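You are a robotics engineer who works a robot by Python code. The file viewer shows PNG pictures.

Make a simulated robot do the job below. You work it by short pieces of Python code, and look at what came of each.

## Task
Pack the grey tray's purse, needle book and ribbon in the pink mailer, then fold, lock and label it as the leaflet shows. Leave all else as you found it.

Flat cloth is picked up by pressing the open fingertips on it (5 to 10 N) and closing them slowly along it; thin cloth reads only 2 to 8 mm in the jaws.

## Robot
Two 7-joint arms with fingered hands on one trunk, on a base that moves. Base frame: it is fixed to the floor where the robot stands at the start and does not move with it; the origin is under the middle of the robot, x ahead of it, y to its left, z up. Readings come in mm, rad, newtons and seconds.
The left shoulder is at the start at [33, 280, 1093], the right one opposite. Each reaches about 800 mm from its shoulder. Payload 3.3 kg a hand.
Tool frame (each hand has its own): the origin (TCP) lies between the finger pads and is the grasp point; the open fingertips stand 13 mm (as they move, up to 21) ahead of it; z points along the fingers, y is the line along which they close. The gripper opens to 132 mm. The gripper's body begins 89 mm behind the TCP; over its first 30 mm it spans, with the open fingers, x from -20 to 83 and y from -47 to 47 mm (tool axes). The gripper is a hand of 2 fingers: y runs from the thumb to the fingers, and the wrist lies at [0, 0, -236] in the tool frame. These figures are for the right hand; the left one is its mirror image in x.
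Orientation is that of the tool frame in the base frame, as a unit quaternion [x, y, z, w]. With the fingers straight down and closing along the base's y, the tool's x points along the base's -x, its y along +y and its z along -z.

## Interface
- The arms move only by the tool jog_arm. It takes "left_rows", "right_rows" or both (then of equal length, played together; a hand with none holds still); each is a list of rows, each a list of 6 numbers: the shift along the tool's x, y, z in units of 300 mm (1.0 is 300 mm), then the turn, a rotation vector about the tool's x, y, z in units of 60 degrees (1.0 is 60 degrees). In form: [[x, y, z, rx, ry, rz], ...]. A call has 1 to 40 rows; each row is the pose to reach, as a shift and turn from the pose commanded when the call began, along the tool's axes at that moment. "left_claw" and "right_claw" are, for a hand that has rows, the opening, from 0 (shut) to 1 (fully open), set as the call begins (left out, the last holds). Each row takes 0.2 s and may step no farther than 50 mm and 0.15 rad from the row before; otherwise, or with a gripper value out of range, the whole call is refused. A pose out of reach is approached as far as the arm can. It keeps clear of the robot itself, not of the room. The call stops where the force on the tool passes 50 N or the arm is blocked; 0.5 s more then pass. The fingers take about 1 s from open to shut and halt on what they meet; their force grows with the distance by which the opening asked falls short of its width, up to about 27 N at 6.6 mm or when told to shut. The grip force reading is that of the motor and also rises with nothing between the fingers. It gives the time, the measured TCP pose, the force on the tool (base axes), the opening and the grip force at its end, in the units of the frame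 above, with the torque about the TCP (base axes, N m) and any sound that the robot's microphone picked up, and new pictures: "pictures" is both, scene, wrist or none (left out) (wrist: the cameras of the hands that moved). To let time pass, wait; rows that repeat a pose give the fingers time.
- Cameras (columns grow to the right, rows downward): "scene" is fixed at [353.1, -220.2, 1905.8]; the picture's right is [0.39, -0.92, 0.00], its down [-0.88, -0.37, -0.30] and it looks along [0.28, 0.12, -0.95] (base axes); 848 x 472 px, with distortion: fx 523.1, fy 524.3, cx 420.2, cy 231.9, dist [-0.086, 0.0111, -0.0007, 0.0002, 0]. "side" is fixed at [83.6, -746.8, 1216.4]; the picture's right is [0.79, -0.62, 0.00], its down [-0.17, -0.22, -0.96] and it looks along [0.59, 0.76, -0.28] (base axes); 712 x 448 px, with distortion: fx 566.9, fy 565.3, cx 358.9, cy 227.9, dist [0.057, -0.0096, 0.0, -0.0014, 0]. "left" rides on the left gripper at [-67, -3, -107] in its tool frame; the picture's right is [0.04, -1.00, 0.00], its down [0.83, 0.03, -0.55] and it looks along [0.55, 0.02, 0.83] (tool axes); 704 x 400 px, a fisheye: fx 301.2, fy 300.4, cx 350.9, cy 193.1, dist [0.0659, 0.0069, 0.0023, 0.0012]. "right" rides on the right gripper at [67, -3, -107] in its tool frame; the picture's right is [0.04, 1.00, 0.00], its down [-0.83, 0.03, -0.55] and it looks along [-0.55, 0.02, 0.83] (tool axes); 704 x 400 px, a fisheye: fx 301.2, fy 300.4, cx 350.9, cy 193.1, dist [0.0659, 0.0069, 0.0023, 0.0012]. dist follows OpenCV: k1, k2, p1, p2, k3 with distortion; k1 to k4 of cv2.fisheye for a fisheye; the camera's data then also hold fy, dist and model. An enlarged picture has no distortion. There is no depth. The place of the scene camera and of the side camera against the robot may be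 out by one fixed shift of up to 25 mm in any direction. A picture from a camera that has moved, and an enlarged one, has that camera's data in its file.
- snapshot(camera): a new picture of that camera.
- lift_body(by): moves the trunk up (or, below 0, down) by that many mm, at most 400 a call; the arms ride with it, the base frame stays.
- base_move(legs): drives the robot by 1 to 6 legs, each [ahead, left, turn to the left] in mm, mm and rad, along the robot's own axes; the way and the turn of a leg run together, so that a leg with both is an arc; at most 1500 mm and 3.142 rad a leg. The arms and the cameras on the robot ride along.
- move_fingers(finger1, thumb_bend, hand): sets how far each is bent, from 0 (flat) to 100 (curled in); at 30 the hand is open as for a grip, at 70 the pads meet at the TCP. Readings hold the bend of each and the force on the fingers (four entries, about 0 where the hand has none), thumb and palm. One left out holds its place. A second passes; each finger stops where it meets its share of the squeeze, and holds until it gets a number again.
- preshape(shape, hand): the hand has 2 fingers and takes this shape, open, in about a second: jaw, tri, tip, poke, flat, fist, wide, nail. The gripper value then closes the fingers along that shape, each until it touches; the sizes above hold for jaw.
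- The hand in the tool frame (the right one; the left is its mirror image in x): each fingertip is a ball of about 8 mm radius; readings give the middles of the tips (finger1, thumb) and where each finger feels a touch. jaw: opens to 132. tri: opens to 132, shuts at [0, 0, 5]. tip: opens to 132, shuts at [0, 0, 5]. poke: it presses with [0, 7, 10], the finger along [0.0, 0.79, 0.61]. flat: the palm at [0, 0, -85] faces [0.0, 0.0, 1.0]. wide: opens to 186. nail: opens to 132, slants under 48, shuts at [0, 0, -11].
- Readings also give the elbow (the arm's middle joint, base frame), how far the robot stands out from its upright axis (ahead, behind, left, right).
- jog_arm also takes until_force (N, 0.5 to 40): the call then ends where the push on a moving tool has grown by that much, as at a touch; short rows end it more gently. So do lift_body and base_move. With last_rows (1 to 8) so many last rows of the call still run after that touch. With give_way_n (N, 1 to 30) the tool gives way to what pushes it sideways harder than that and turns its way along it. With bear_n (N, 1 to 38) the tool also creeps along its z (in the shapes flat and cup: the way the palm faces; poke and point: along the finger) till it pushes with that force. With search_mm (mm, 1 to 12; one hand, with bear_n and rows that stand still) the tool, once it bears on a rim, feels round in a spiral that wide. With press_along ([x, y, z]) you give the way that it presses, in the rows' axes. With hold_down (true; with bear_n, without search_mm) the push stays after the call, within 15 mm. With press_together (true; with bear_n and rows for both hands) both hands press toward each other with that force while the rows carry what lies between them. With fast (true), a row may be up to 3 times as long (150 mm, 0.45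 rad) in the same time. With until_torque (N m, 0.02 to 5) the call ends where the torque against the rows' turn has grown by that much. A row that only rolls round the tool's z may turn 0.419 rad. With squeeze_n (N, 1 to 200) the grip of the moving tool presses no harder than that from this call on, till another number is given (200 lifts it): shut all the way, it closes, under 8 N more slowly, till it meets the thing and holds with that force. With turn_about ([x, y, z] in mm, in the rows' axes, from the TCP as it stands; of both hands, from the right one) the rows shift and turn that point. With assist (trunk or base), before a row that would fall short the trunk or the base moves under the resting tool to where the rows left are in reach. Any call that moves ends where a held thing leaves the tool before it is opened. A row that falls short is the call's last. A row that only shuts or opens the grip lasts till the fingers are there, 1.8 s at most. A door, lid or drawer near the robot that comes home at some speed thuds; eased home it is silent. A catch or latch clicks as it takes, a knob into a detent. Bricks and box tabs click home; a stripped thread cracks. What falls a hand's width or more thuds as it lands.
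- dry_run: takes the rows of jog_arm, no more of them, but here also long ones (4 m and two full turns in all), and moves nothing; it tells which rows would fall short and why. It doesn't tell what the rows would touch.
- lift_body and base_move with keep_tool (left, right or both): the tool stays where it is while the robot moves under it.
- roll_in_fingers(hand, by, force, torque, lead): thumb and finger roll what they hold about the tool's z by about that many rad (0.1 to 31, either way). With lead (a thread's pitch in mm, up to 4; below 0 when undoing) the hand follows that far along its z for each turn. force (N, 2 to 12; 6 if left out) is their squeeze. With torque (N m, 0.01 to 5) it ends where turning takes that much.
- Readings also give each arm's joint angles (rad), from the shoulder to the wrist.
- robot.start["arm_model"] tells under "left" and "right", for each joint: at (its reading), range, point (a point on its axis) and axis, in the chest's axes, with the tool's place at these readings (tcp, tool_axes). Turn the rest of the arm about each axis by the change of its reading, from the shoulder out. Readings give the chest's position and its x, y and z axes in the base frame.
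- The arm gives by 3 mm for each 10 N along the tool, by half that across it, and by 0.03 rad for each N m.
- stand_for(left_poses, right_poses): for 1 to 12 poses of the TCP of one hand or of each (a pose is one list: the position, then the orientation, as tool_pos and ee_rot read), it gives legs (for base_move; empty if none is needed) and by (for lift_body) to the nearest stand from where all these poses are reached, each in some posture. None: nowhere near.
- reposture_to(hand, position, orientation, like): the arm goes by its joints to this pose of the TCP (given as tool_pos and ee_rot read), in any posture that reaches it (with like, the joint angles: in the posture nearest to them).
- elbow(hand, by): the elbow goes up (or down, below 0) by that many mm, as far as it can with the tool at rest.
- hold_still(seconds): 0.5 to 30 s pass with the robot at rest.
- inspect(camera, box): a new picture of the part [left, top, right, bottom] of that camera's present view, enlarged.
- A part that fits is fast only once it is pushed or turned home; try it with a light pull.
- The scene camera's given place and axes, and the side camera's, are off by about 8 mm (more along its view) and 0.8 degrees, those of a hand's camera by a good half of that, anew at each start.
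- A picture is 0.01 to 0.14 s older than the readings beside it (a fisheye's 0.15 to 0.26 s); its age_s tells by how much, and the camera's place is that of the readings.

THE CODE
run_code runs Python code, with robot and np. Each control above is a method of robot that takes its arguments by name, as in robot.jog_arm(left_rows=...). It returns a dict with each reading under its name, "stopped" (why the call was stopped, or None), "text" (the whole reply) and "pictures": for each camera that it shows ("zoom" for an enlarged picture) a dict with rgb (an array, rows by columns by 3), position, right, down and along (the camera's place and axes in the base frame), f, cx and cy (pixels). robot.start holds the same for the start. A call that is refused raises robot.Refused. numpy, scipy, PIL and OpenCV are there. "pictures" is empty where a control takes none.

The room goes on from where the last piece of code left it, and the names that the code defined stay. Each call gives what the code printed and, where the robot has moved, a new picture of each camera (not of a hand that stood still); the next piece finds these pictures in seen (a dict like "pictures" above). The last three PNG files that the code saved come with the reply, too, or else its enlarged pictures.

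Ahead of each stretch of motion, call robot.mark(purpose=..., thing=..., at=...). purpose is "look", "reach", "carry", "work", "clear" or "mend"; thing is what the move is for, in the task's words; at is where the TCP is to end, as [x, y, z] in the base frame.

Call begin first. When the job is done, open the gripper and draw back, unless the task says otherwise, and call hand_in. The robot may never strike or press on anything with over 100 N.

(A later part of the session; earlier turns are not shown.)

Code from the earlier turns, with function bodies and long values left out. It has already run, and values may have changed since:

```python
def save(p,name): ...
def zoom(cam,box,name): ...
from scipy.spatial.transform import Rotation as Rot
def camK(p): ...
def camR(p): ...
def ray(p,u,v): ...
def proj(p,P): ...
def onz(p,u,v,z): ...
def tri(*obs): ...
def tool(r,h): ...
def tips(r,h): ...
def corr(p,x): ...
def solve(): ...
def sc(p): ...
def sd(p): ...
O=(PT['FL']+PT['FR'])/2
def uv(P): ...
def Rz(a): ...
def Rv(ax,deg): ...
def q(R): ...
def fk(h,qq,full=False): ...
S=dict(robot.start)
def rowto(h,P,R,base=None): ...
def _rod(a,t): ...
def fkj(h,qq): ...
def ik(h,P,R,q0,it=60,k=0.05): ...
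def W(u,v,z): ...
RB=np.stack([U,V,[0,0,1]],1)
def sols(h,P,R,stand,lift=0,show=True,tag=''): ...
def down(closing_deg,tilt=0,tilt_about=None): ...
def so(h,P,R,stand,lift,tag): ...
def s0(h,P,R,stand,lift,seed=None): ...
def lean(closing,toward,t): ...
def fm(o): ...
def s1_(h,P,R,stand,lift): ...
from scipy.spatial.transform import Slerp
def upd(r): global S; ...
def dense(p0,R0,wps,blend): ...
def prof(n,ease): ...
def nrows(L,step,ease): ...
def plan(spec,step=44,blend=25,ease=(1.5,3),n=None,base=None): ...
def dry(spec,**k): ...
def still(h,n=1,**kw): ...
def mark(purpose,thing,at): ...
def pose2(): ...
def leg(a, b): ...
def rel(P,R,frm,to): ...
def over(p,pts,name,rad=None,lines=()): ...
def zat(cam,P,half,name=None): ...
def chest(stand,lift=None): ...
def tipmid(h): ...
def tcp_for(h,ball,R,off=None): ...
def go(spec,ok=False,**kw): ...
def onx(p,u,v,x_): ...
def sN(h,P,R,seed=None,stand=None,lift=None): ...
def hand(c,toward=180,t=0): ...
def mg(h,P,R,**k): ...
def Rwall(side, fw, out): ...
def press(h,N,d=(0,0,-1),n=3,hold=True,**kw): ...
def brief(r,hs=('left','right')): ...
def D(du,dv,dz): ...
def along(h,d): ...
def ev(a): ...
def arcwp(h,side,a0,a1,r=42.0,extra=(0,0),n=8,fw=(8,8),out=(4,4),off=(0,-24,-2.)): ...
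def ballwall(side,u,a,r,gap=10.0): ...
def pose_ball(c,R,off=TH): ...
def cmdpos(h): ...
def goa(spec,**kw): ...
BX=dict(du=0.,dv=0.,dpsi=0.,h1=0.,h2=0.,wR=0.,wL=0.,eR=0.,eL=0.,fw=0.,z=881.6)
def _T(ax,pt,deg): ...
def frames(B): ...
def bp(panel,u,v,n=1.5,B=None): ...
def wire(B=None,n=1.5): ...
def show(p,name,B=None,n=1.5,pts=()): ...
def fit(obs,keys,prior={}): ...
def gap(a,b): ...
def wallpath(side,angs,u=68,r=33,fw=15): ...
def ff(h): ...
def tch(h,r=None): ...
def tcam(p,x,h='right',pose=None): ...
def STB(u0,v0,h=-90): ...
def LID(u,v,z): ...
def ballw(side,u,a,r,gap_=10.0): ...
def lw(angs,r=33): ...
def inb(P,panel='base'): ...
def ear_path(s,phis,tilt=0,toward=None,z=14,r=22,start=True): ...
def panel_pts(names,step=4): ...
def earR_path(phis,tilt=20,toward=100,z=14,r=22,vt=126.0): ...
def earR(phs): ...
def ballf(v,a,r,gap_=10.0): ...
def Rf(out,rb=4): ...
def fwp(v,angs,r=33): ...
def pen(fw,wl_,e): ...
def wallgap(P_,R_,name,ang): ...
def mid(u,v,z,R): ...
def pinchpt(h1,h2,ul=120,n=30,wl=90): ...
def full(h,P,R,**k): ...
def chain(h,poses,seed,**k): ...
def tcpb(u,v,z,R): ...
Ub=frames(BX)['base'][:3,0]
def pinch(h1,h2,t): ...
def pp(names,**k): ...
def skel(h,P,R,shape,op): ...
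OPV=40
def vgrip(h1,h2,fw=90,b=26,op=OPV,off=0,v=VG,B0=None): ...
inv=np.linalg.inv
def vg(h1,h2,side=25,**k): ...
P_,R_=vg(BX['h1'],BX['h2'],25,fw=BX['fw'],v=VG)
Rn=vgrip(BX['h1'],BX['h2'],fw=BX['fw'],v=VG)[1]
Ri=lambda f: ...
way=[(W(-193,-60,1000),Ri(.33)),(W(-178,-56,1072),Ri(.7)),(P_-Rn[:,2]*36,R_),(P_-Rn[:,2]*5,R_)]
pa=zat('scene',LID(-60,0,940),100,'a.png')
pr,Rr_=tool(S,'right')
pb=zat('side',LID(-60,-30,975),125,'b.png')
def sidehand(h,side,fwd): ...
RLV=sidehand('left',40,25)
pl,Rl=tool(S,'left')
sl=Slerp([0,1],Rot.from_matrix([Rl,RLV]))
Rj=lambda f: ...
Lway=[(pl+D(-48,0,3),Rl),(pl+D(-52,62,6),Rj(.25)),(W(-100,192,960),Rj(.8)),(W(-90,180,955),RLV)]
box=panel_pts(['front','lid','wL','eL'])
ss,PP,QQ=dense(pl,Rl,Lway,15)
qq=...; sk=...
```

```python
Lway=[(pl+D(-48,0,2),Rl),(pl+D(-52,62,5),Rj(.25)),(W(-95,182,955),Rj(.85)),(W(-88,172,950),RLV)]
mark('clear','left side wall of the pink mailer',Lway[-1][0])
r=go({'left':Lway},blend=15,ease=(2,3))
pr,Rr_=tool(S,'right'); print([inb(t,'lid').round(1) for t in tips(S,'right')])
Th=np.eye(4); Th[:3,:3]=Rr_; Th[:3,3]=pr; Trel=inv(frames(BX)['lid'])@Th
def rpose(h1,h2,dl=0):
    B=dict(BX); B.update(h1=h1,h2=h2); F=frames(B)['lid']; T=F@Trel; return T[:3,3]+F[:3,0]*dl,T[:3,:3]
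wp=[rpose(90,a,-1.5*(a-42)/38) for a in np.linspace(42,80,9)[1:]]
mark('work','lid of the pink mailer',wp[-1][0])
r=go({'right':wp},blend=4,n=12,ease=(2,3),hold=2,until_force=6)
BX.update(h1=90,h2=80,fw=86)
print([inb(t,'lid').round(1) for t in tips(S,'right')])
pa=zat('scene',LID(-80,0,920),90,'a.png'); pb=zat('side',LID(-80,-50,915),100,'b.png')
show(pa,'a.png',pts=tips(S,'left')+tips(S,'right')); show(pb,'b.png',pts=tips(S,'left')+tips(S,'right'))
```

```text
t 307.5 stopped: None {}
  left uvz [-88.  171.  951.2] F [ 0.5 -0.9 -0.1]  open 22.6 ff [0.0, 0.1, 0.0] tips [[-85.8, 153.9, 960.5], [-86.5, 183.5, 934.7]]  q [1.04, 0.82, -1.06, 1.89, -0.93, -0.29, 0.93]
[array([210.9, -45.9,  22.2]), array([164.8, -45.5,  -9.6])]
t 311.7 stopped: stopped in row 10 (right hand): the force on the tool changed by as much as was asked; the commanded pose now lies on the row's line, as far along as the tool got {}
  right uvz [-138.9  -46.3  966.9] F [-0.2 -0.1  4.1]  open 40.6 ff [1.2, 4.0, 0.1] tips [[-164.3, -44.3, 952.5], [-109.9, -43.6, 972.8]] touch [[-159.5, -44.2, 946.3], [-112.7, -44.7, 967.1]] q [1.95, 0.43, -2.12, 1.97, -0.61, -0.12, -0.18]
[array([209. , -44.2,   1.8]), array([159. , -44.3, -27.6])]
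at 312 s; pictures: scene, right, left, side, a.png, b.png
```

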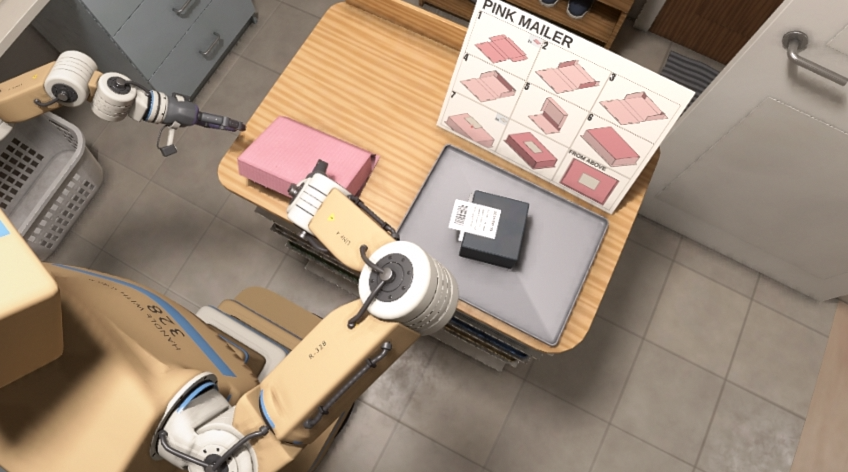

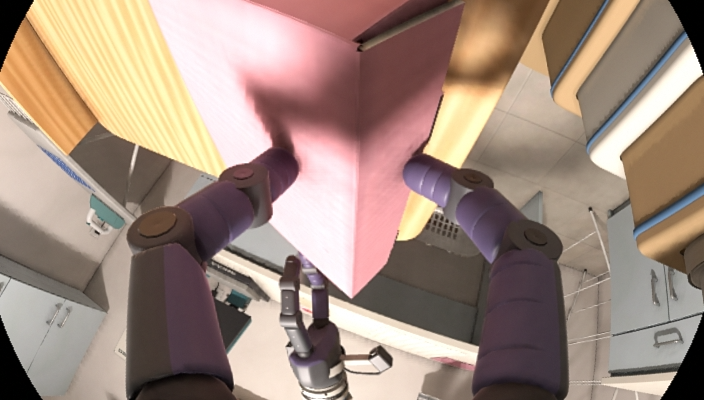

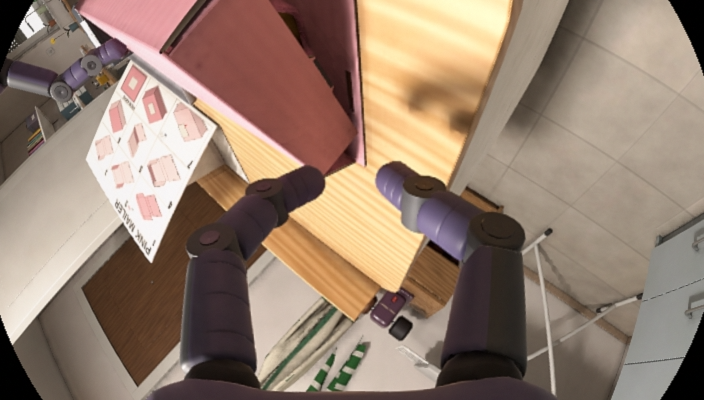

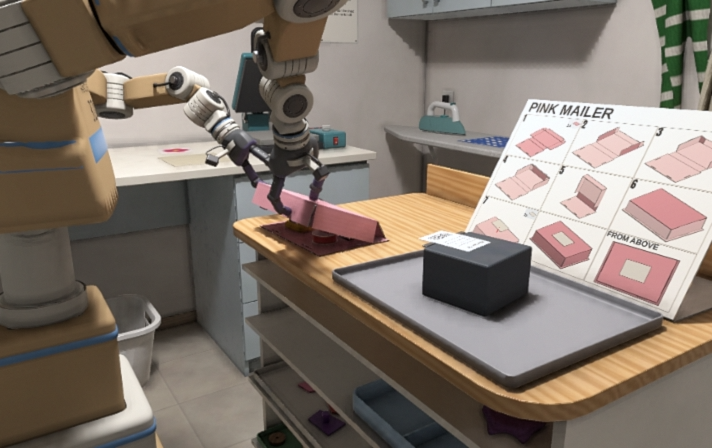

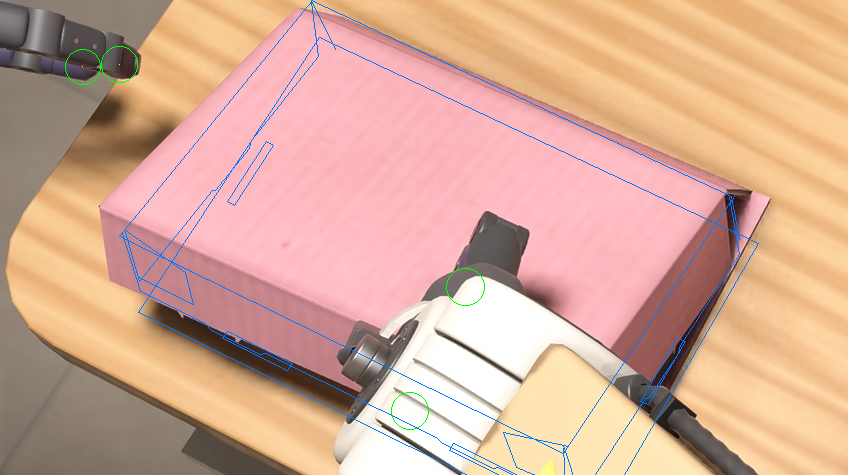

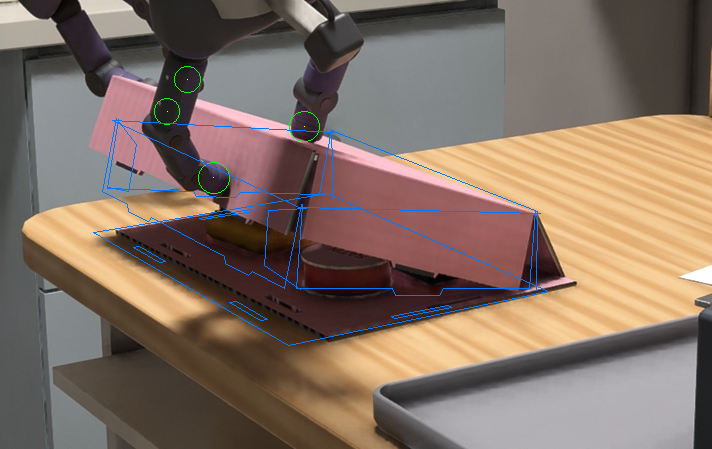

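```python
print(r['text'][-900:])
pa=zat('scene',LID(-70,0,920),90,'a.png'); pb=zat('side',LID(-70,-50,925),100,'b.png'); pc=zat('side',LID(-10,-110,905),45,'c.png')
```

```text
0.2, -0.1, 4.1]
right_torque: [-0.02, -0.09, 0.0]
right_opening: 40.6
right_gripper_force: 0.2
right_shape: jaw
right_bend: [57.0, 58.0]
right_finger forces: [1.2, 0.1, 0.0, 0.0, 4.0, 0.1]
right_fingertips: [[0.0, 28.7, 5.5], [-0.3, -29.3, 4.8]]
right_touch: [[3.2, 26.3, 12.3], [2.5, -24.8, 8.4]]
right_joint angles: [1.953, 0.428, -2.117, 1.972, -0.607, -0.122, -0.176]
right_elbow: [446.2, -173.7, 1313.7]
right joints allow a turn about the tool's z of: [3.316, -2.967]
trunk travel left (down, up): [-514.0, 247.0]
robot x, y, heading: [197.8, 231.4, -0.101]
stands out: [491.0, 306.0, 550.0, 446.0]
chest position: [206.3, 231.0, 1231.4]
chest axes: [[0.995, -0.0973, -0.0206], [0.0973, 0.9953, -0.0005], [0.0205, -0.0015, 0.9998]]
stopped in row 10 (right hand): the force on the tool changed by as much as was asked; the commanded pose now lies on the row's line, as far along as the tool got
at 312 s; pictures: a.png, b.png, c.png
```

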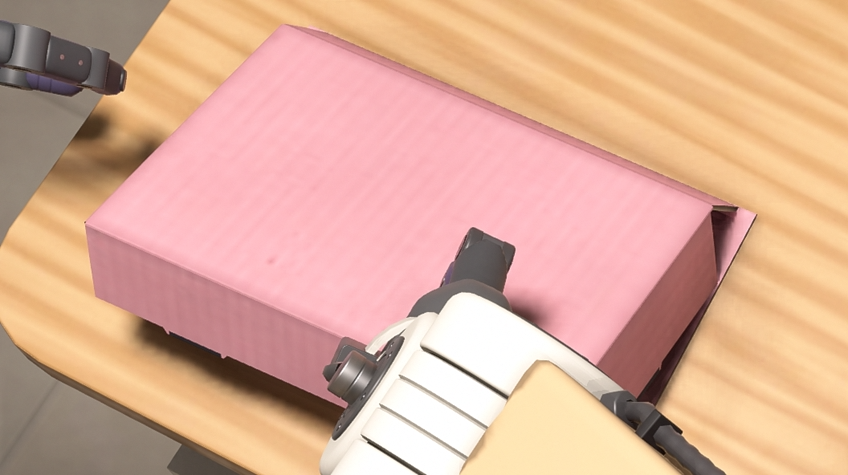

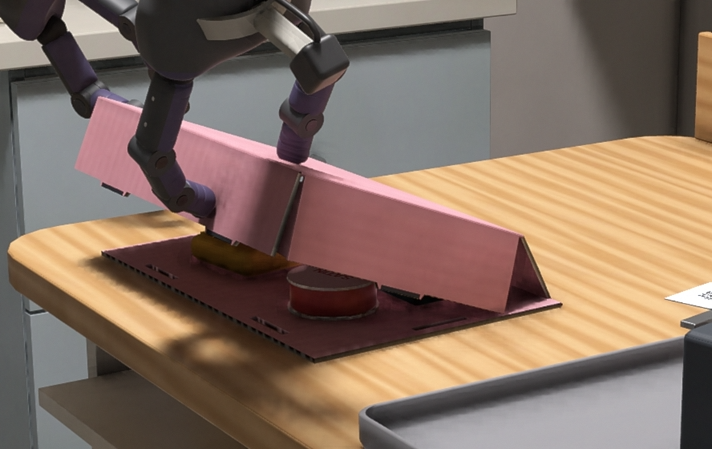

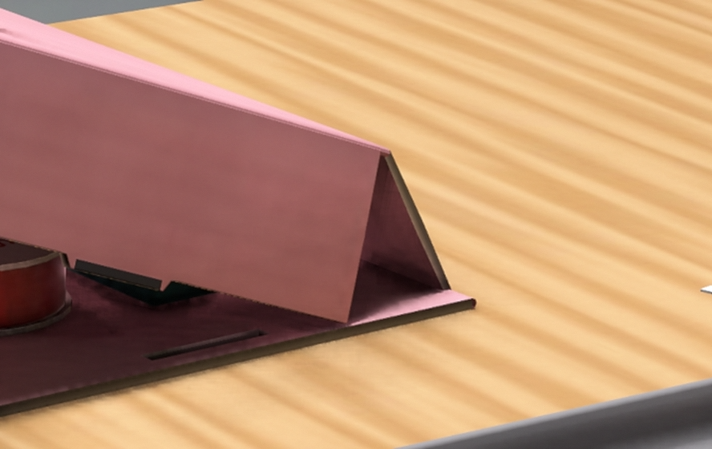

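```python
obs=[(pa,(756,214),('base',0,-119.7,1.5)),(pb,(313,358),('base',-160.6,-119.7,1.5)),(pb,(101,251),('base',-160.6,119.7,1.5)),(pc,(474,299),('base',0,-119.7,1.5)),(pc,(205,344.5),('base',-76.5,-111,1.5)),
     (pc,(387,152),('spine',45,-110.5,0)),(pa,(712,208),('spine',45,-110.5,0)),(pa,(285,25),('lid',45,111.3,-1)),(pa,(86,223),('lid',195.5,111.3,-1.5)),(pa,(95,296),('front',239,110.7,-1.5)),
     (pb,(98,98),('lid',195.5,111.3,-1.5)),(pb,(75,168),('front',239,110.7,-1.5)),(pb,(272,255),('front',239,-110.7,-1.5)),(pb,(288,260),('wR',193,-153.8,-1.5)),(pc,(347,323),('wR',47.5,-153.8,-1.5)),(pb,(305,172),('lid',195.5,-111.3,-1))]
fit(obs,['du','dv','dpsi','h1','h2','fw','wR'])
print([inb(t,'lid').round(1) for t in tips(S,'right')], inb(bp('wR',47.5,-153.8,0)))
show(pa,'a.png',pts=tips(S,'right'));show(pb,'b.png',pts=tips(S,'right'))
```

```text
{'du': 14.9, 'dv': 8.8, 'dpsi': 3.0, 'h1': 117.4, 'h2': 40.9, 'fw': 88.5, 'wR': 82.9} res mm [-0.3, 0.1, 0.6, 0.4, -0.4, -0.4, -0.2, 0.1, -0.2, 0.4, 0.1, 1.0, -0.4, -0.4, -1.2, -0.2, 0.7, -0.9, 1.2, 0.8, 1.4, -1.4, -0.4, 0.2, -0.2, 0.8, 0.2, -0.3, -0.2, 0.2, -0.9, 0.4]
[array([206.4, -43.5,  30.2]), array([163.4, -45.7,  -8.8])] [ -38.7 -116.5    1.7]
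at 312 s; pictures: a.png, b.png
```

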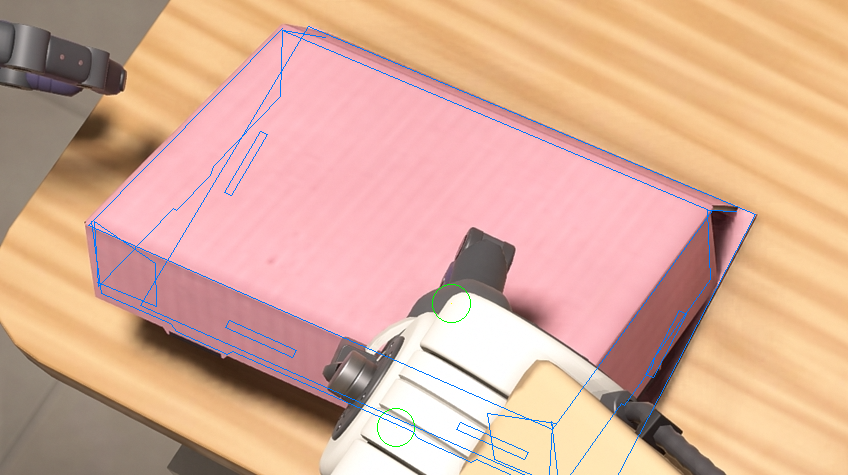

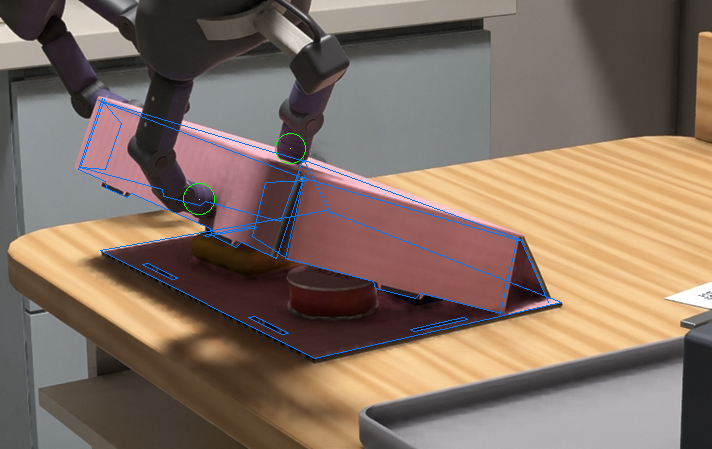

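```python
Vb=frames(BX)['base'][:3,1]; Ub=frames(BX)['base'][:3,0]
pr,Rr_=tool(S,'right'); BXs=dict(BX)
def backR(side,away=7):
    R=hand(-90+BX['dpsi'],90+BX['dpsi'],side); return Rv(Vb,away)@R
print(np.round(RB.T@backR(30)[:,2],2))
def vgs(h1,h2,b,side=25,v=-44,op=40.5): return vg(h1,h2,side,b=b,v=v,op=op,fw=89)
for su,sv,lift in[(-500,0,131),(-480,0,131),(-500,-40,131),(-480,-40,131),(-480,-80,131),(-500,-40,60),(-480,-40,60)]:
    k=dict(stand=STB(su,sv,-1),lift=lift); o=[]
    for side,v_ in[(0,10),(20,-20),(35,-20),(50,-20)]:
        o.append(f'L{side}:'+mg('left',LID(11,v_,897),backR(side),**k))
    ch=chain('right',[(pr,Rr_),vgs(117,41,7),vgs(100,65,7),vgs(90,88,7),vgs(90,90,26)],S['right_joint angles'],**k)
    print(su,sv,lift,o,[float(c[0]) for c in ch])
```

```text
[-0.1 -0.5 -0.9]
-500 0 131 ['L0:-0.44(1.3)', 'L20:-0.35(1.8)', 'L35:0.24(1.4)', 'L50:0.44(1.2)'] [0.33, 0.62, 0.63, 0.52, 0.26]
-480 0 131 ['L0:-0.32(1.4)', 'L20:0.01(1.6)', 'L35:0.35(1.2)', 'L50:0.55(1.1)'] [0.25, 0.63, 0.6, 0.43, 0.2]
-500 -40 131 ['L0:-0.36(1.1)', 'L20:-0.08(1.5)', 'L35:0.38(1.2)', 'L50:0.55(1.1)'] [0.42, 0.59, 0.62, 0.6, 0.36]
-480 -40 131 ['L0:-0.23(1.1)', 'L20:0.19(1.3)', 'L35:0.48(1.1)', 'L50:0.66(1.0)'] [0.35, 0.61, 0.63, 0.52, 0.3]
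-480 -80 131 ['L0:-0.33(1.1)', 'L20:0.32(1.1)', 'L35:0.59(1.0)', 'L50:0.75(1.0)'] [0.46, 0.49, 0.5, 0.5, 0.39]
-500 -40 60 ['L0:-0.35(1.1)', 'L20:0.02(1.5)', 'L35:0.43(1.2)', 'L50:0.64(1.1)'] [0.4, 0.59, 0.62, 0.56, 0.24]
-480 -40 60 ['L0:-0.22(1.1)', 'L20:0.24(1.3)', 'L35:0.53(1.2)', 'L50:0.73(1.1)'] [0.32, 0.62, 0.64, 0.47, 0.18]
at 312 s; pictures: none, as the robot has not moved
```

```python
def backR(side,away=7,c=90):
    R=hand(c+BX['dpsi'],90+BX['dpsi'],side); a=R[:,1]
    R2=Rv(a,away)@R
    if R2[:,2]@Ub>0: R2=Rv(a,-away)@R
    return R2
boxN=panel_pts(['spine','lid','wL']); box90=pp(['spine','lid','wL'],h1=90,h2=88)
for st in (None,STB(-530,0,-1),STB(-510,-20,-1)):
  for c in(90,-90):
    for side,v_ in[(40,-20),(50,-20),(50,5),(60,-20),(60,5)]:
        R=backR(side,7,c); P_=tcpb(10.5,v_,898,R); sk=skel('left',P_,R,'jaw',0)
        print(None if st is None else uv(np.r_[st[:2],0]).round()[:2],c,side,v_,mg('left',P_,R,stand=st),'low',round((sk[0][:,2]-sk[1]).min(),1),gap(sk,boxN)[:2],gap(sk,box90)[:2])
```

```text
None 90 40 -20 -0.76(-1.6) low 883.9 (6.1, 0) (1.2, 26)
None 90 50 -20 -0.71(-1.5) low 882.9 (5.5, 0) (1.1, 26)
None 90 50 5 -0.65(-1.7) low 882.9 (5.6, 0) (1.1, 26)
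None 90 60 -20 -0.73(-1.8) low 882.1 (5.1, 0) (-0.3, 42)
None 90 60 5 -0.70(-1.8) low 882.1 (5.1, 0) (-0.1, 42)
None -90 40 -20 -0.75(1.6) low 883.9 (6.1, 21) (1.2, 5)
None -90 50 -20 -0.71(1.6) low 882.9 (5.5, 21) (1.1, 5)
None -90 50 5 -0.65(1.5) low 882.9 (5.6, 21) (1.1, 5)
None -90 60 -20 -0.79(1.1) low 882.1 (5.1, 21) (-0.3, 43)
None -90 60 5 -0.68(1.4) low 882.1 (5.1, 21) (-0.1, 43)
[-530.   -0.] 90 40 -20 -0.27(-1.5) low 883.9 (6.1, 0) (1.2, 26)
[-530.   -0.] 90 50 -20 -0.27(-1.7) low 882.9 (5.5, 0) (1.1, 26)
[-530.   -0.] 90 50 5 -0.21(-1.7) low 882.9 (5.6, 0) (1.1, 26)
[-530.   -0.] 90 60 -20 -0.35(-1.8) low 882.1 (5.1, 0) (-0.3, 42)
[-530.   -0.] 90 60 5 -0.28(-1.8) low 882.1 (5.1, 0) (-0.1, 42)
[-530.   -0.] -90 40 -20 -0.27(1.6) low 883.9 (6.1, 21) (1.2, 5)
[-530.   -0.] -90 50 -20 -0.27(1.5) low 882.9 (5.5, 21) (1.1, 5)
[-530.   -0.] -90 50 5 -0.21(1.5) low 882.9 (5.6, 21) (1.1, 5)
[-530.   -0.] -90 60 -20 -0.33(1.3) low 882.1 (5.1, 21) (-0.3, 43)
[-530.   -0.] -90 60 5 -0.28(1.3) low 882.1 (5.1, 21) (-0.1, 43)
[-510.  -20.] 90 40 -20 0.17(-1.6) low 883.9 (6.1, 0) (1.2, 26)
[-510.  -20.] 90 50 -20 0.21(-1.7) low 882.9 (5.5, 0) (1.1, 26)
[-510.  -20.] 90 50 5 0.37(-1.9) low 882.9 (5.6, 0) (1.1, 26)
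[-510.  -20.] 90 60 -20 -0.11(-1.8) low 882.1 (5.1, 0) (-0.3, 42)
[-510.  -20.] 90 60 5 -0.14(-1.8) low 882.1 (5.1, 0) (-0.1, 42)
[-510.  -20.] -90 40 -20 0.17(1.5) low 883.9 (6.1, 21) (1.2, 5)
[-510.  -20.] -90 50 -20 0.21(1.5) low 882.9 (5.5, 21) (1.1, 5)
[-510.  -20.] -90 50 5 0.37(1.3) low 882.9 (5.6, 21) (1.1, 5)
[-510.  -20.] -90 60 -20 -0.10(1.3) low 882.1 (5.1, 21) (-0.3, 43)
[-510.  -20.] -90 60 5 -0.06(1.3) low 882.1 (5.1, 21) (-0.1, 43)
at 312 s; pictures: none, as the robot has not moved
```

```python
cur=pose2(); tgt=STB(-498,-32,0); tgt=(tgt[0],tgt[1],cur[2]); lg=leg(tuple(cur),tgt); print(lg)
mark('mend','spine of the pink mailer',tool(S,'left')[0])
r=upd(robot.base_move(legs=[lg],keep_tool='both')); brief(r); print(uv(np.r_[pose2()[:2],0]), r['text'][-300:])
pb=zat('side',LID(-70,-50,925),100,'b.png'); show(pb,'b.png',pts=tips(S,'right'))
print([inb(t,'lid').round(1) for t in tips(S,'right')])
```

```text
[69.29281295109487, -62.12385434198637, 0.0]
t 314.3 stopped: None {}
  left uvz [-87.6 171.2 950.2] F [ 0.   0.  -0.3]  open 22.6 ff [0.0, 0.1, 0.0] tips [[-85.4, 154.1, 959.5], [-86.2, 183.7, 933.7]]  q [0.89, 1.15, -1.0, 2.18, -0.83, -0.22, 0.95]
  right uvz [-139.5  -45.1  965.9] F [ 0.5 -2.2  3.2]  open 39.4 ff [1.3, 4.3, 0.0] tips [[-163.3, -43.5, 952.5], [-110.5, -42.3, 971.7]] touch [[-159.1, -43.3, 947.0], [-114.2, -43.0, 965.7]] q [1.98, 0.2, -2.04, 2.13, -0.7, -0.3, 0.16]
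[-499.7  -35.     0. ] ight_elbow: [526.8, -179.7, 1328.5]
trunk travel left (down, up): [-513.0, 248.0]
robot x, y, heading: [258.5, 159.8, -0.099]
stands out: [421.0, 311.0, 608.0, 383.0]
chest position: [267.6, 164.3, 1231.7]
chest axes: [[0.9951, -0.0973, -0.0199], [0.0972, 0.9953, -0.0013], [0.0199, -0.0007, 0.9998]]
[array([205.4, -42.7,  29.9]), array([163.5, -44.4,  -7.5])]
at 314 s; pictures: scene, side, b.png
```

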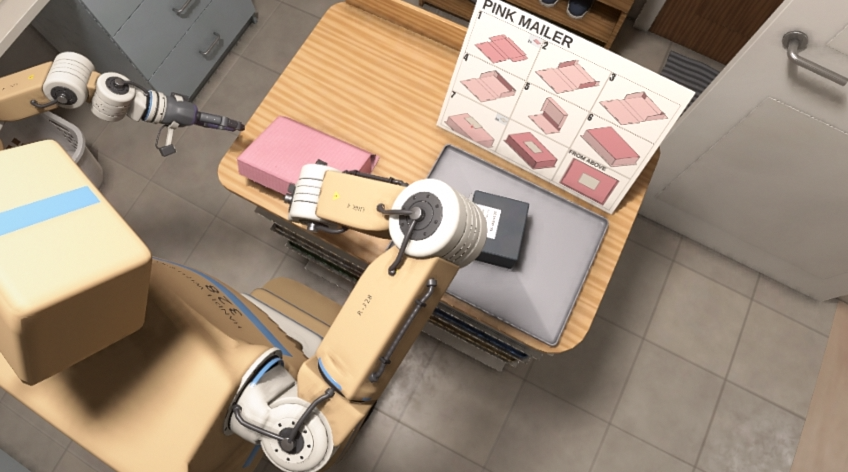

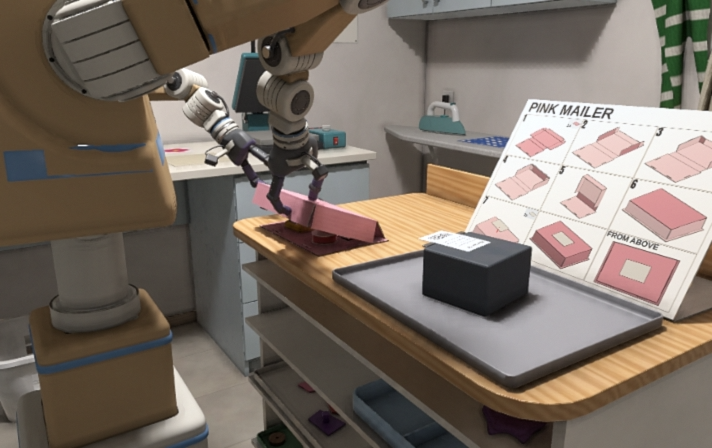

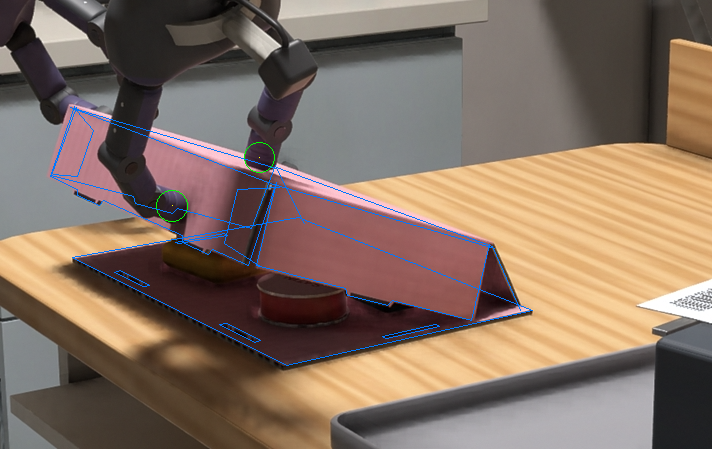

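```python
pl,Rl=tool(S,'left'); RBk=backR(40,7,-90); PB=tcpb(7.5,-22,896.5,RBk)
sl=Slerp([0,1],Rot.from_matrix([Rl,RBk])); Rj=lambda f: sl([f]).as_matrix()[0]
Lway=[(LID(5,135,958),Rj(.55)),(LID(30,20,925),RBk),(PB+Ub*12,RBk),(PB,RBk)]
ss,PP,QQ=dense(pl,Rl,Lway,12); qq=S['left_joint angles']; Rsk=skel('right',*tool(S,'right'),'jaw',40)
for i in np.linspace(0,len(ss)-1,12).astype(int):
    R=Rot.from_quat(QQ[i]).as_matrix(); sk=skel('left',PP[i],R,'jaw',0); qq,m=sN('left',PP[i],R,seed=qq)
    print(uv(PP[i]).round(),gap(sk,boxN)[:2],gap(sk,Rsk)[0],round(m,2),'low',round((sk[0][:,2]-sk[1]).min()))
r=dry({'left':Lway},blend=12)
```

```text
[-88. 171. 950.] (37.0, 0) 189.3 0.35 low 933
[-63. 165. 952.] (31.3, 0) 187.1 0.52 low 934
[-38. 158. 954.] (29.5, 0) 187.9 0.59 low 936
[-13. 151. 956.] (31.8, 0) 192.0 0.6 low 938
[ 10. 142. 957.] (34.7, 21) 196.5 0.62 low 939
[ 19. 120. 951.] (28.8, 21) 185.0 0.66 low 933
[ 26.  96. 944.] (29.6, 21) 173.0 0.68 low 926
[ 32.  72. 937.] (31.1, 21) 163.6 0.63 low 919
[ 39.  48. 930.] (32.4, 21) 157.4 0.46 low 912
[ 42.  25. 921.] (30.1, 21) 147.9 0.27 low 903
[ 38.   3. 908.] (19.2, 21) 125.5 0.24 low 890
[ 24. -10. 900.] (2.7, 21) 106.2 0.37 low 882
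9 rows: ['every row is in reach', 'left fingertips at the last pose, as now bent (base frame): [[781.0, 125.0, 910.0], [782.0, 155.0, 885.0]]']
at 314 s; pictures: scene, side
```

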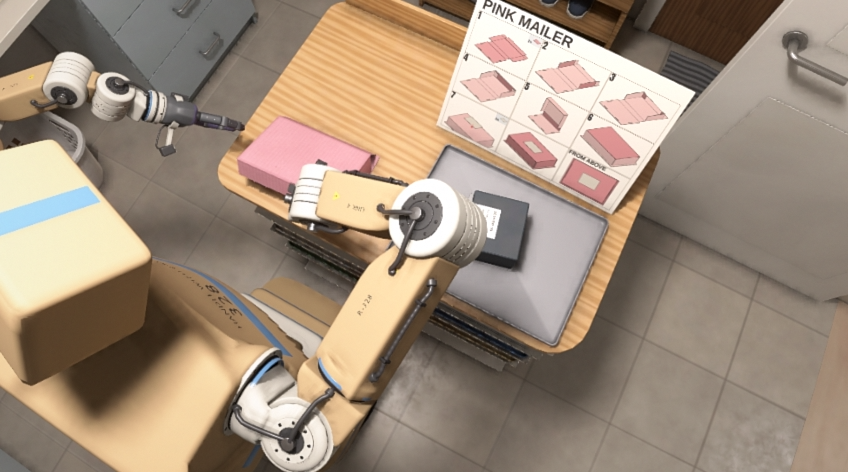

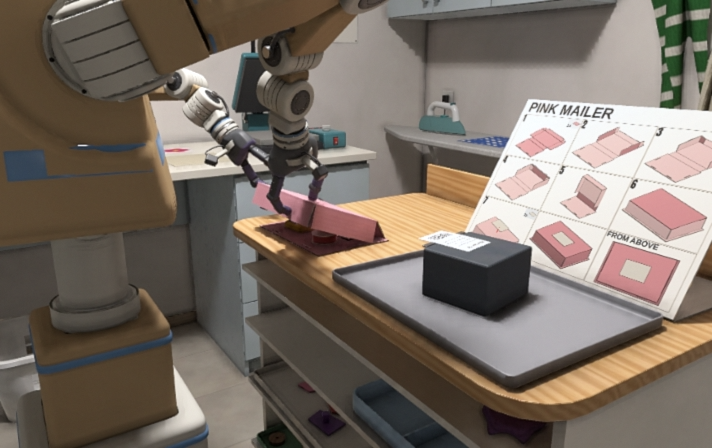

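```python
mark('mend','spine of the pink mailer',PB)
r=goa({'left':Lway},blend=12,ease=(2,4),left_claw=0)
print([inb(t).round(1) for t in tips(S,'left')])
def vr(h1,h2,b,side=25,v=-43,d=57.,xb=204.5,na=-8.5):
    B=dict(BX); B.update(h1=h1,h2=h2); F=frames(B)['lid']
    pB=np.array([xb,v,b,1.]); pA=np.array([xb-np.sqrt(d*d-(b-na)**2),v,na,1.]); A=(F@pA)[:3]; Bb=(F@pB)[:3]
    y=(Bb-A)/np.linalg.norm(Bb-A); x=-F[:3,1]; z=np.cross(x,y)
    if z[2]>0: x=-x; z=-z
    R=np.column_stack([x,y,z]); R2=Rv(y,-side)@R
    if (RB.T@R2[:,2])[1]<0: R2=Rv(y,side)@R
    return (A+Bb)/2-R2[:,2]*5,R2
pr,Rr_=tool(S,'right'); a=vr(117.4,40.9,30); print(uv(a[0]),uv(pr),np.degrees(Rot.from_matrix(a[1].T@Rr_).magnitude()))
wp=[vr(117,40.5,19),vr(116,40.5,8),vr(110,46,7),vr(103,53,7)]
mark('mend','lid of the pink mailer',wp[-1][0])
r=go({'right':wp},blend=4,n=9,ease=(2,2),hold=2,until_force=14)
brief(S,['left'])
BX.update(h1=106,h2=50)
pb=zat('side',LID(-70,-50,925),100,'b.png'); pc=zat('side',LID(-10,-110,905),45,'c.png')
show(pb,'b.png',pts=tips(S,'right')+tips(S,'left')); show(pc,'c.png',pts=tips(S,'left'))
```

```text
t 317.3 stopped: None {}
  left uvz [ 24.3  -8.2 900.9] F [-0.2 -0.8 -0.8]  open 0.1 ff [0.0, 0.0, 0.1] tips [[24.3, -16.2, 900.7], [23.8, -7.5, 895.1]]  q [1.48, -0.03, -2.03, 0.46, -0.74, 0.94, 0.92]
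[array([  8. , -25.4,  19.9]), array([  8.1, -16.7,  14.3])]
[-137.4  -44.5  966.2] [-139.7  -46.2  967. ] 2.5114071940529077
t 320.1 stopped: None {}
  right uvz [-114.5  -43.9  983.9] F [-3.5 -0.1  3.5] mean [-3.1, -0.9, 2.64] open 42.1 ff [4.8, 0.0, 0.1] tips [[-144.9, -43.7, 983.7], [-86.1, -39.9, 974.3]] touch [[-140.7, -43.3, 980.3], None] q [1.92, 0.16, -2.02, 1.54, -0.74, 0.55, -0.04]
t 320.1 stopped: None {'cut short': 'leg 2'}
  left uvz [ 24.6  -8.3 901.1] F [3.8 0.7 0.9] mean [2.57, 0.25, 0.37] open 0.1 ff [0.0, 0.0, 0.1] tips [[24.6, -16.3, 900.9], [24.1, -7.6, 895.3]] touch [[24.2, -13.5, 898.8], [24.0, -10.6, 898.1]] q [1.48, -0.04, -2.03, 0.45, -0.74, 0.94, 0.92]
at 320 s; pictures: scene, right, left, side, b.png, c.png
```

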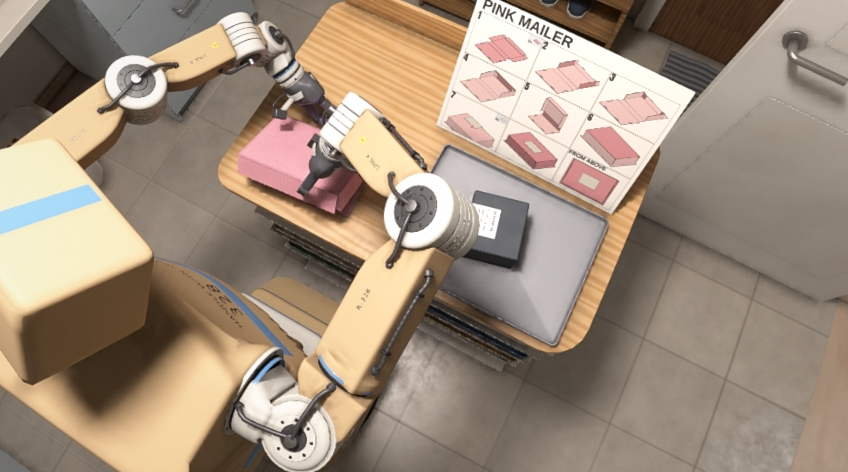

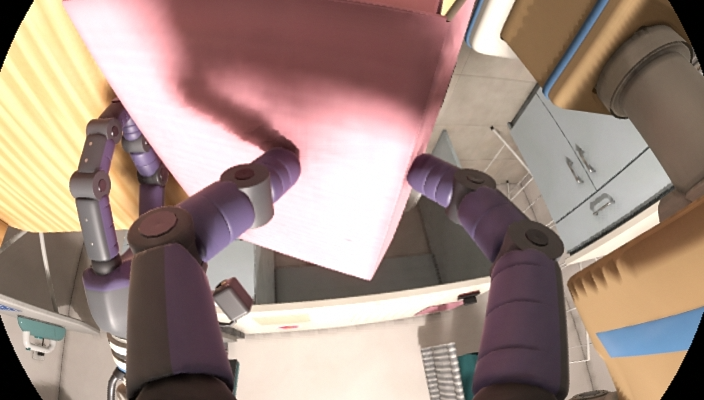

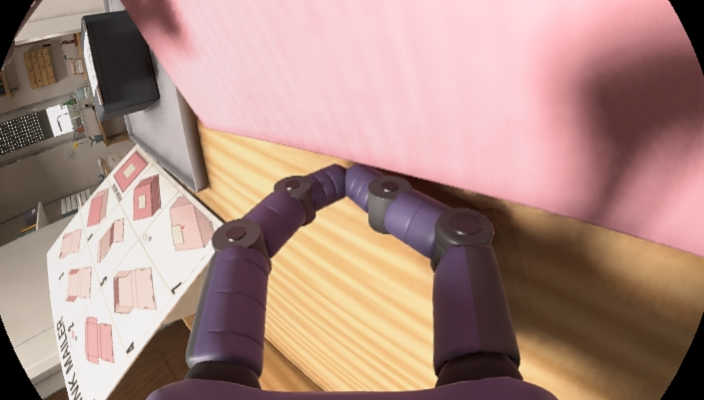

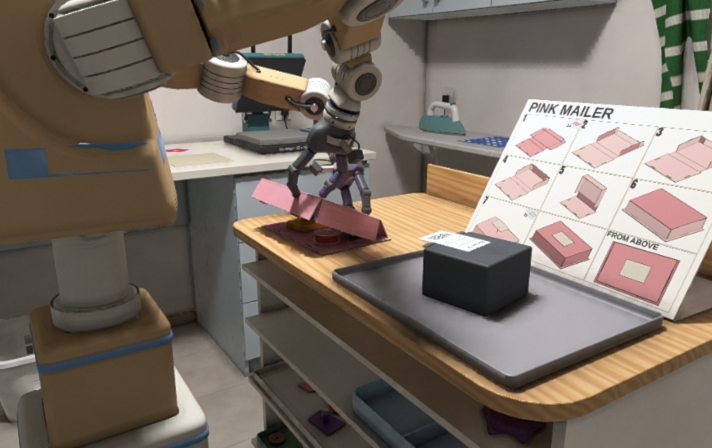

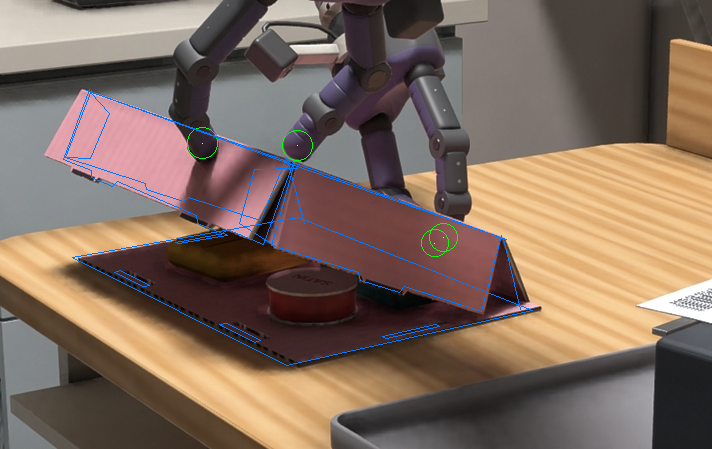

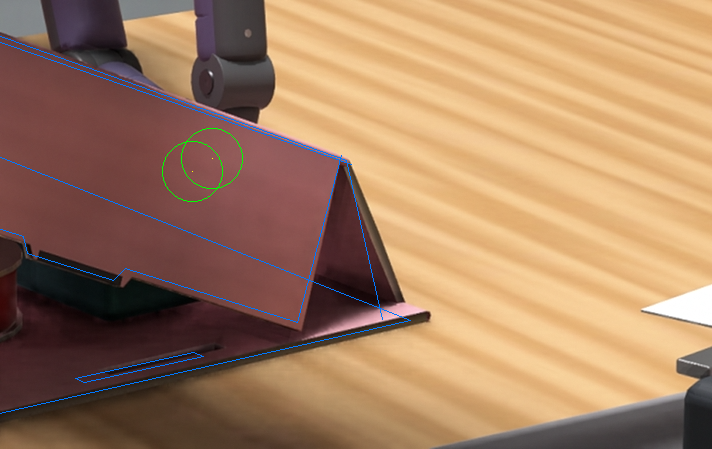

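```python
pa=zat('scene',LID(-70,0,920),90,'a.png'); save(pb,'b.png'); save(pc,'c.png')
```

```text
at 320 s; pictures: a.png, b.png, c.png
```

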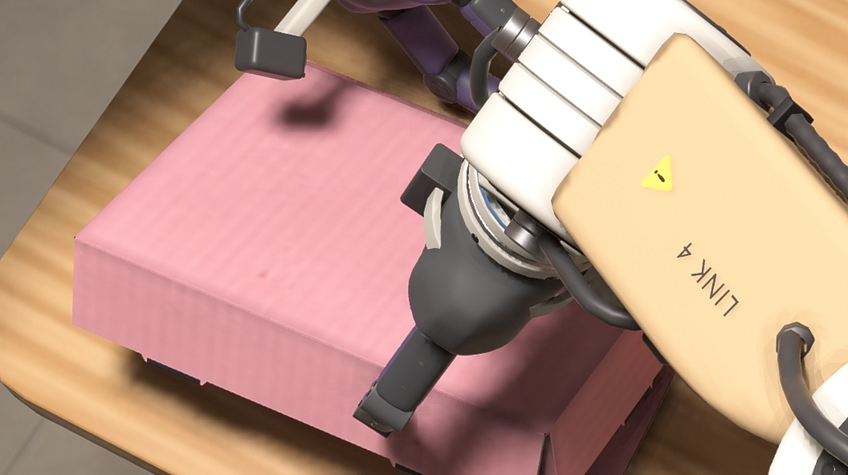

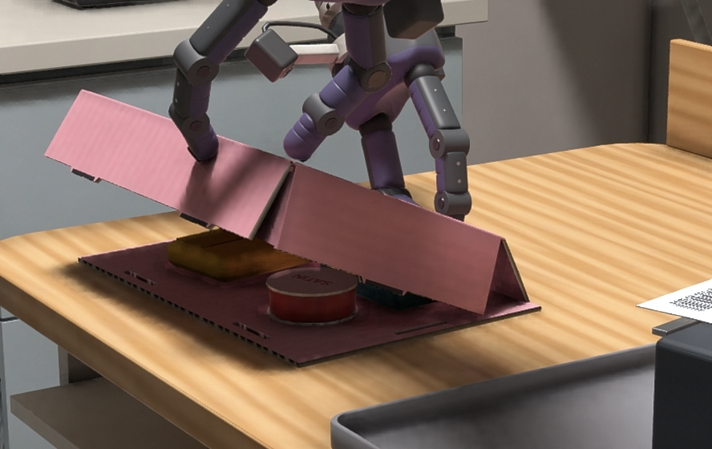

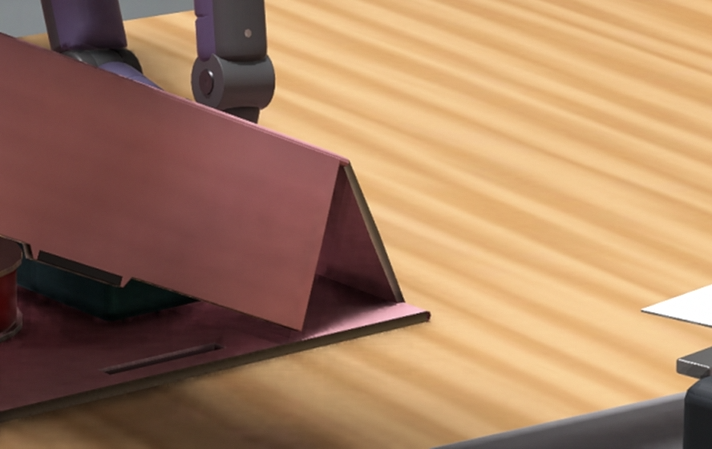

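```python
obs=[(pb,(298,362),('base',-160.6,-119.7,1.5)),(pb,(78,258),('base',-160.6,119.7,1.5)),(pc,(429,311),('base',0,-119.7,1.5)),(pc,(162,358),('base',-76.5,-111,1.5)),
     (pc,(344,161),('spine',45,-110.5,0)),(pa,(77,237),('lid',195.5,111.3,-1.5)),(pa,(73,323),('front',239,110.7,-1.5)),(pa,(548,433),('lid',195.5,-111.3,-1)),
     (pb,(81,90),('lid',195.5,111.3,-1.5)),(pb,(44,155),('front',239,110.7,-1.5)),(pb,(250,239),('front',239,-110.7,-1.5)),(pb,(276,248),('wR',193,-153.8,-1.5)),(pc,(302,331),('wR',47.5,-153.8,-1.5)),(pb,(294,164),('lid',195.5,-111.3,-1))]
fit(obs,['du','dv','dpsi','h1','h2','fw','wR'])
print([inb(t,'lid').round(1) for t in tips(S,'right')], inb(bp('wR',47.5,-153.8,0)), [inb(t,'spine').round(1) for t in tips(S,'left')])
print(uv(cmdpos('right')-tool(S,'right')[0]+O)if False else (cmdpos('right')-tool(S,'right')[0])@RB)
```

```text
{'du': 20.5, 'dv': 12.7, 'dpsi': 4.1, 'h1': 115.9, 'h2': 39.7, 'fw': 78.7, 'wR': 82.7} res mm [0.5, 0.3, -0.6, -1.0, -0.6, -0.1, -0.2, 0.2, 0.2, 1.0, -0.4, -0.5, 0.4, 0.9, -0.1, -0.5, 1.1, -0.3, 0.1, 0.5, -0.5, 0.4, 0.5, 0.3, -0.4, 0.0, 0.1, -0.4]
[array([206.8, -44.3,   4.9]), array([149.3, -44.8, -10.9])] [ -39.3 -116.7    3.1] [array([ 17.2, -29.2, -10.6]), array([ 12.1, -20.5,  -8.3])]
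[ 2.4  0.9 -0.4]
at 320 s; pictures: scene, side
```

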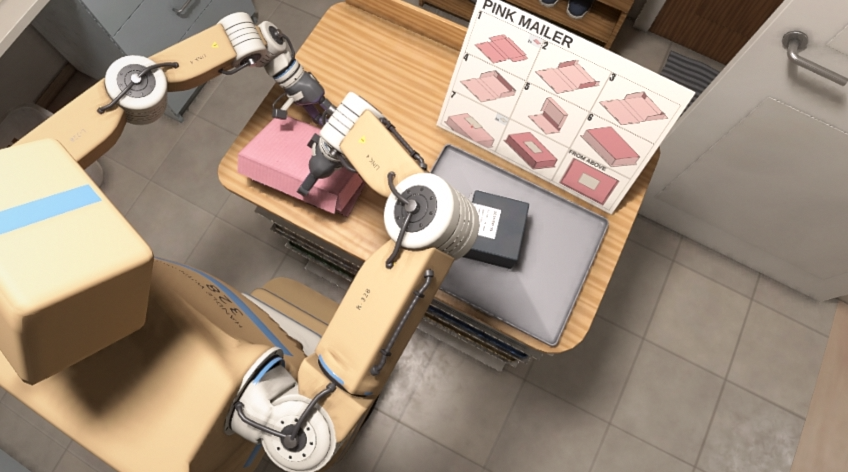

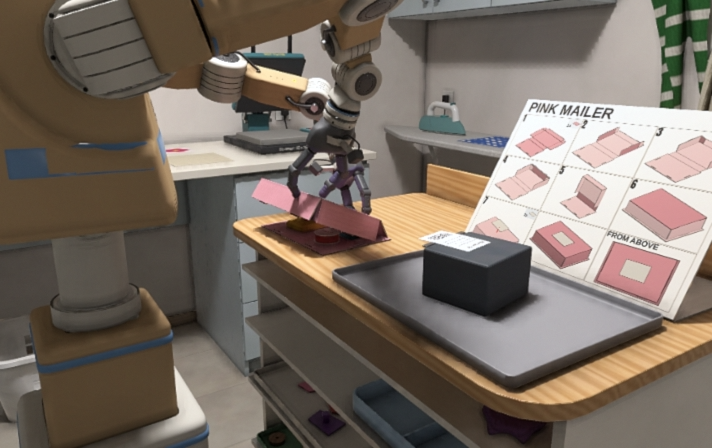

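```python
Vb=frames(BX)['base'][:3,1]; Ub=frames(BX)['base'][:3,0]
kw=dict(v=-44.5,d=59.,xb=206.3,na=-9.5)
wp=[vr(110,46.5,5.5,**kw),vr(103,55,6,**kw),vr(96,64,6,**kw)]
print(uv(vr(115.9,39.7,5,**kw)[0]),uv(tool(S,'right')[0]),[uv(w[0]).round(1) for w in wp])
mark('mend','lid of the pink mailer',wp[-1][0])
r=go({'right':wp},blend=3,n=6,ease=(1.5,2),hold=2,until_force=12)
brief(S,['left'])
BX.update(h1=102,h2=58)
pa=zat('scene',LID(-70,0,920),90,'a.png');pb=zat('side',LID(-70,-50,925),100,'b.png'); pc=zat('side',LID(-10,-110,905),45,'c.png')
```

```text
[-114.5  -43.8  982.6] [-114.5  -43.9  983.9] [array([-111.4,  -43.6,  982.3]), array([-107.9,  -43.3,  980.5]), array([-104.3,  -43.1,  977.1])]
t 321.9 stopped: None {}
  right uvz [-103.6  -44.2  976.9] F [-3.8 -0.   4.4] mean [-4.84, -0.37, 4.12] open 40.9 ff [6.6, 2.9, 0.0] tips [[-135.7, -43.4, 973.4], [-78.1, -40.9, 971.6]] touch [[-131.3, -43.8, 971.5], [-76.6, -40.9, 960.0]] q [1.92, 0.16, -2.03, 1.54, -0.72, 0.49, -0.07]
t 321.9 stopped: None {'cut short': 'leg 2'}
  left uvz [ 24.7  -8.  900.7] F [ 6.2  0.2 -0.8] mean [5.98, 0.09, 0.58] open 0.1 ff [0.0, 0.0, 0.1] tips [[24.7, -16.0, 900.5], [24.2, -7.3, 894.9]] touch [[24.2, -13.2, 898.4], [24.1, -10.3, 897.7]] q [1.48, -0.03, -2.04, 0.45, -0.74, 0.94, 0.93]
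at 322 s; pictures: scene, right, side, a.png, b.png, c.png
```

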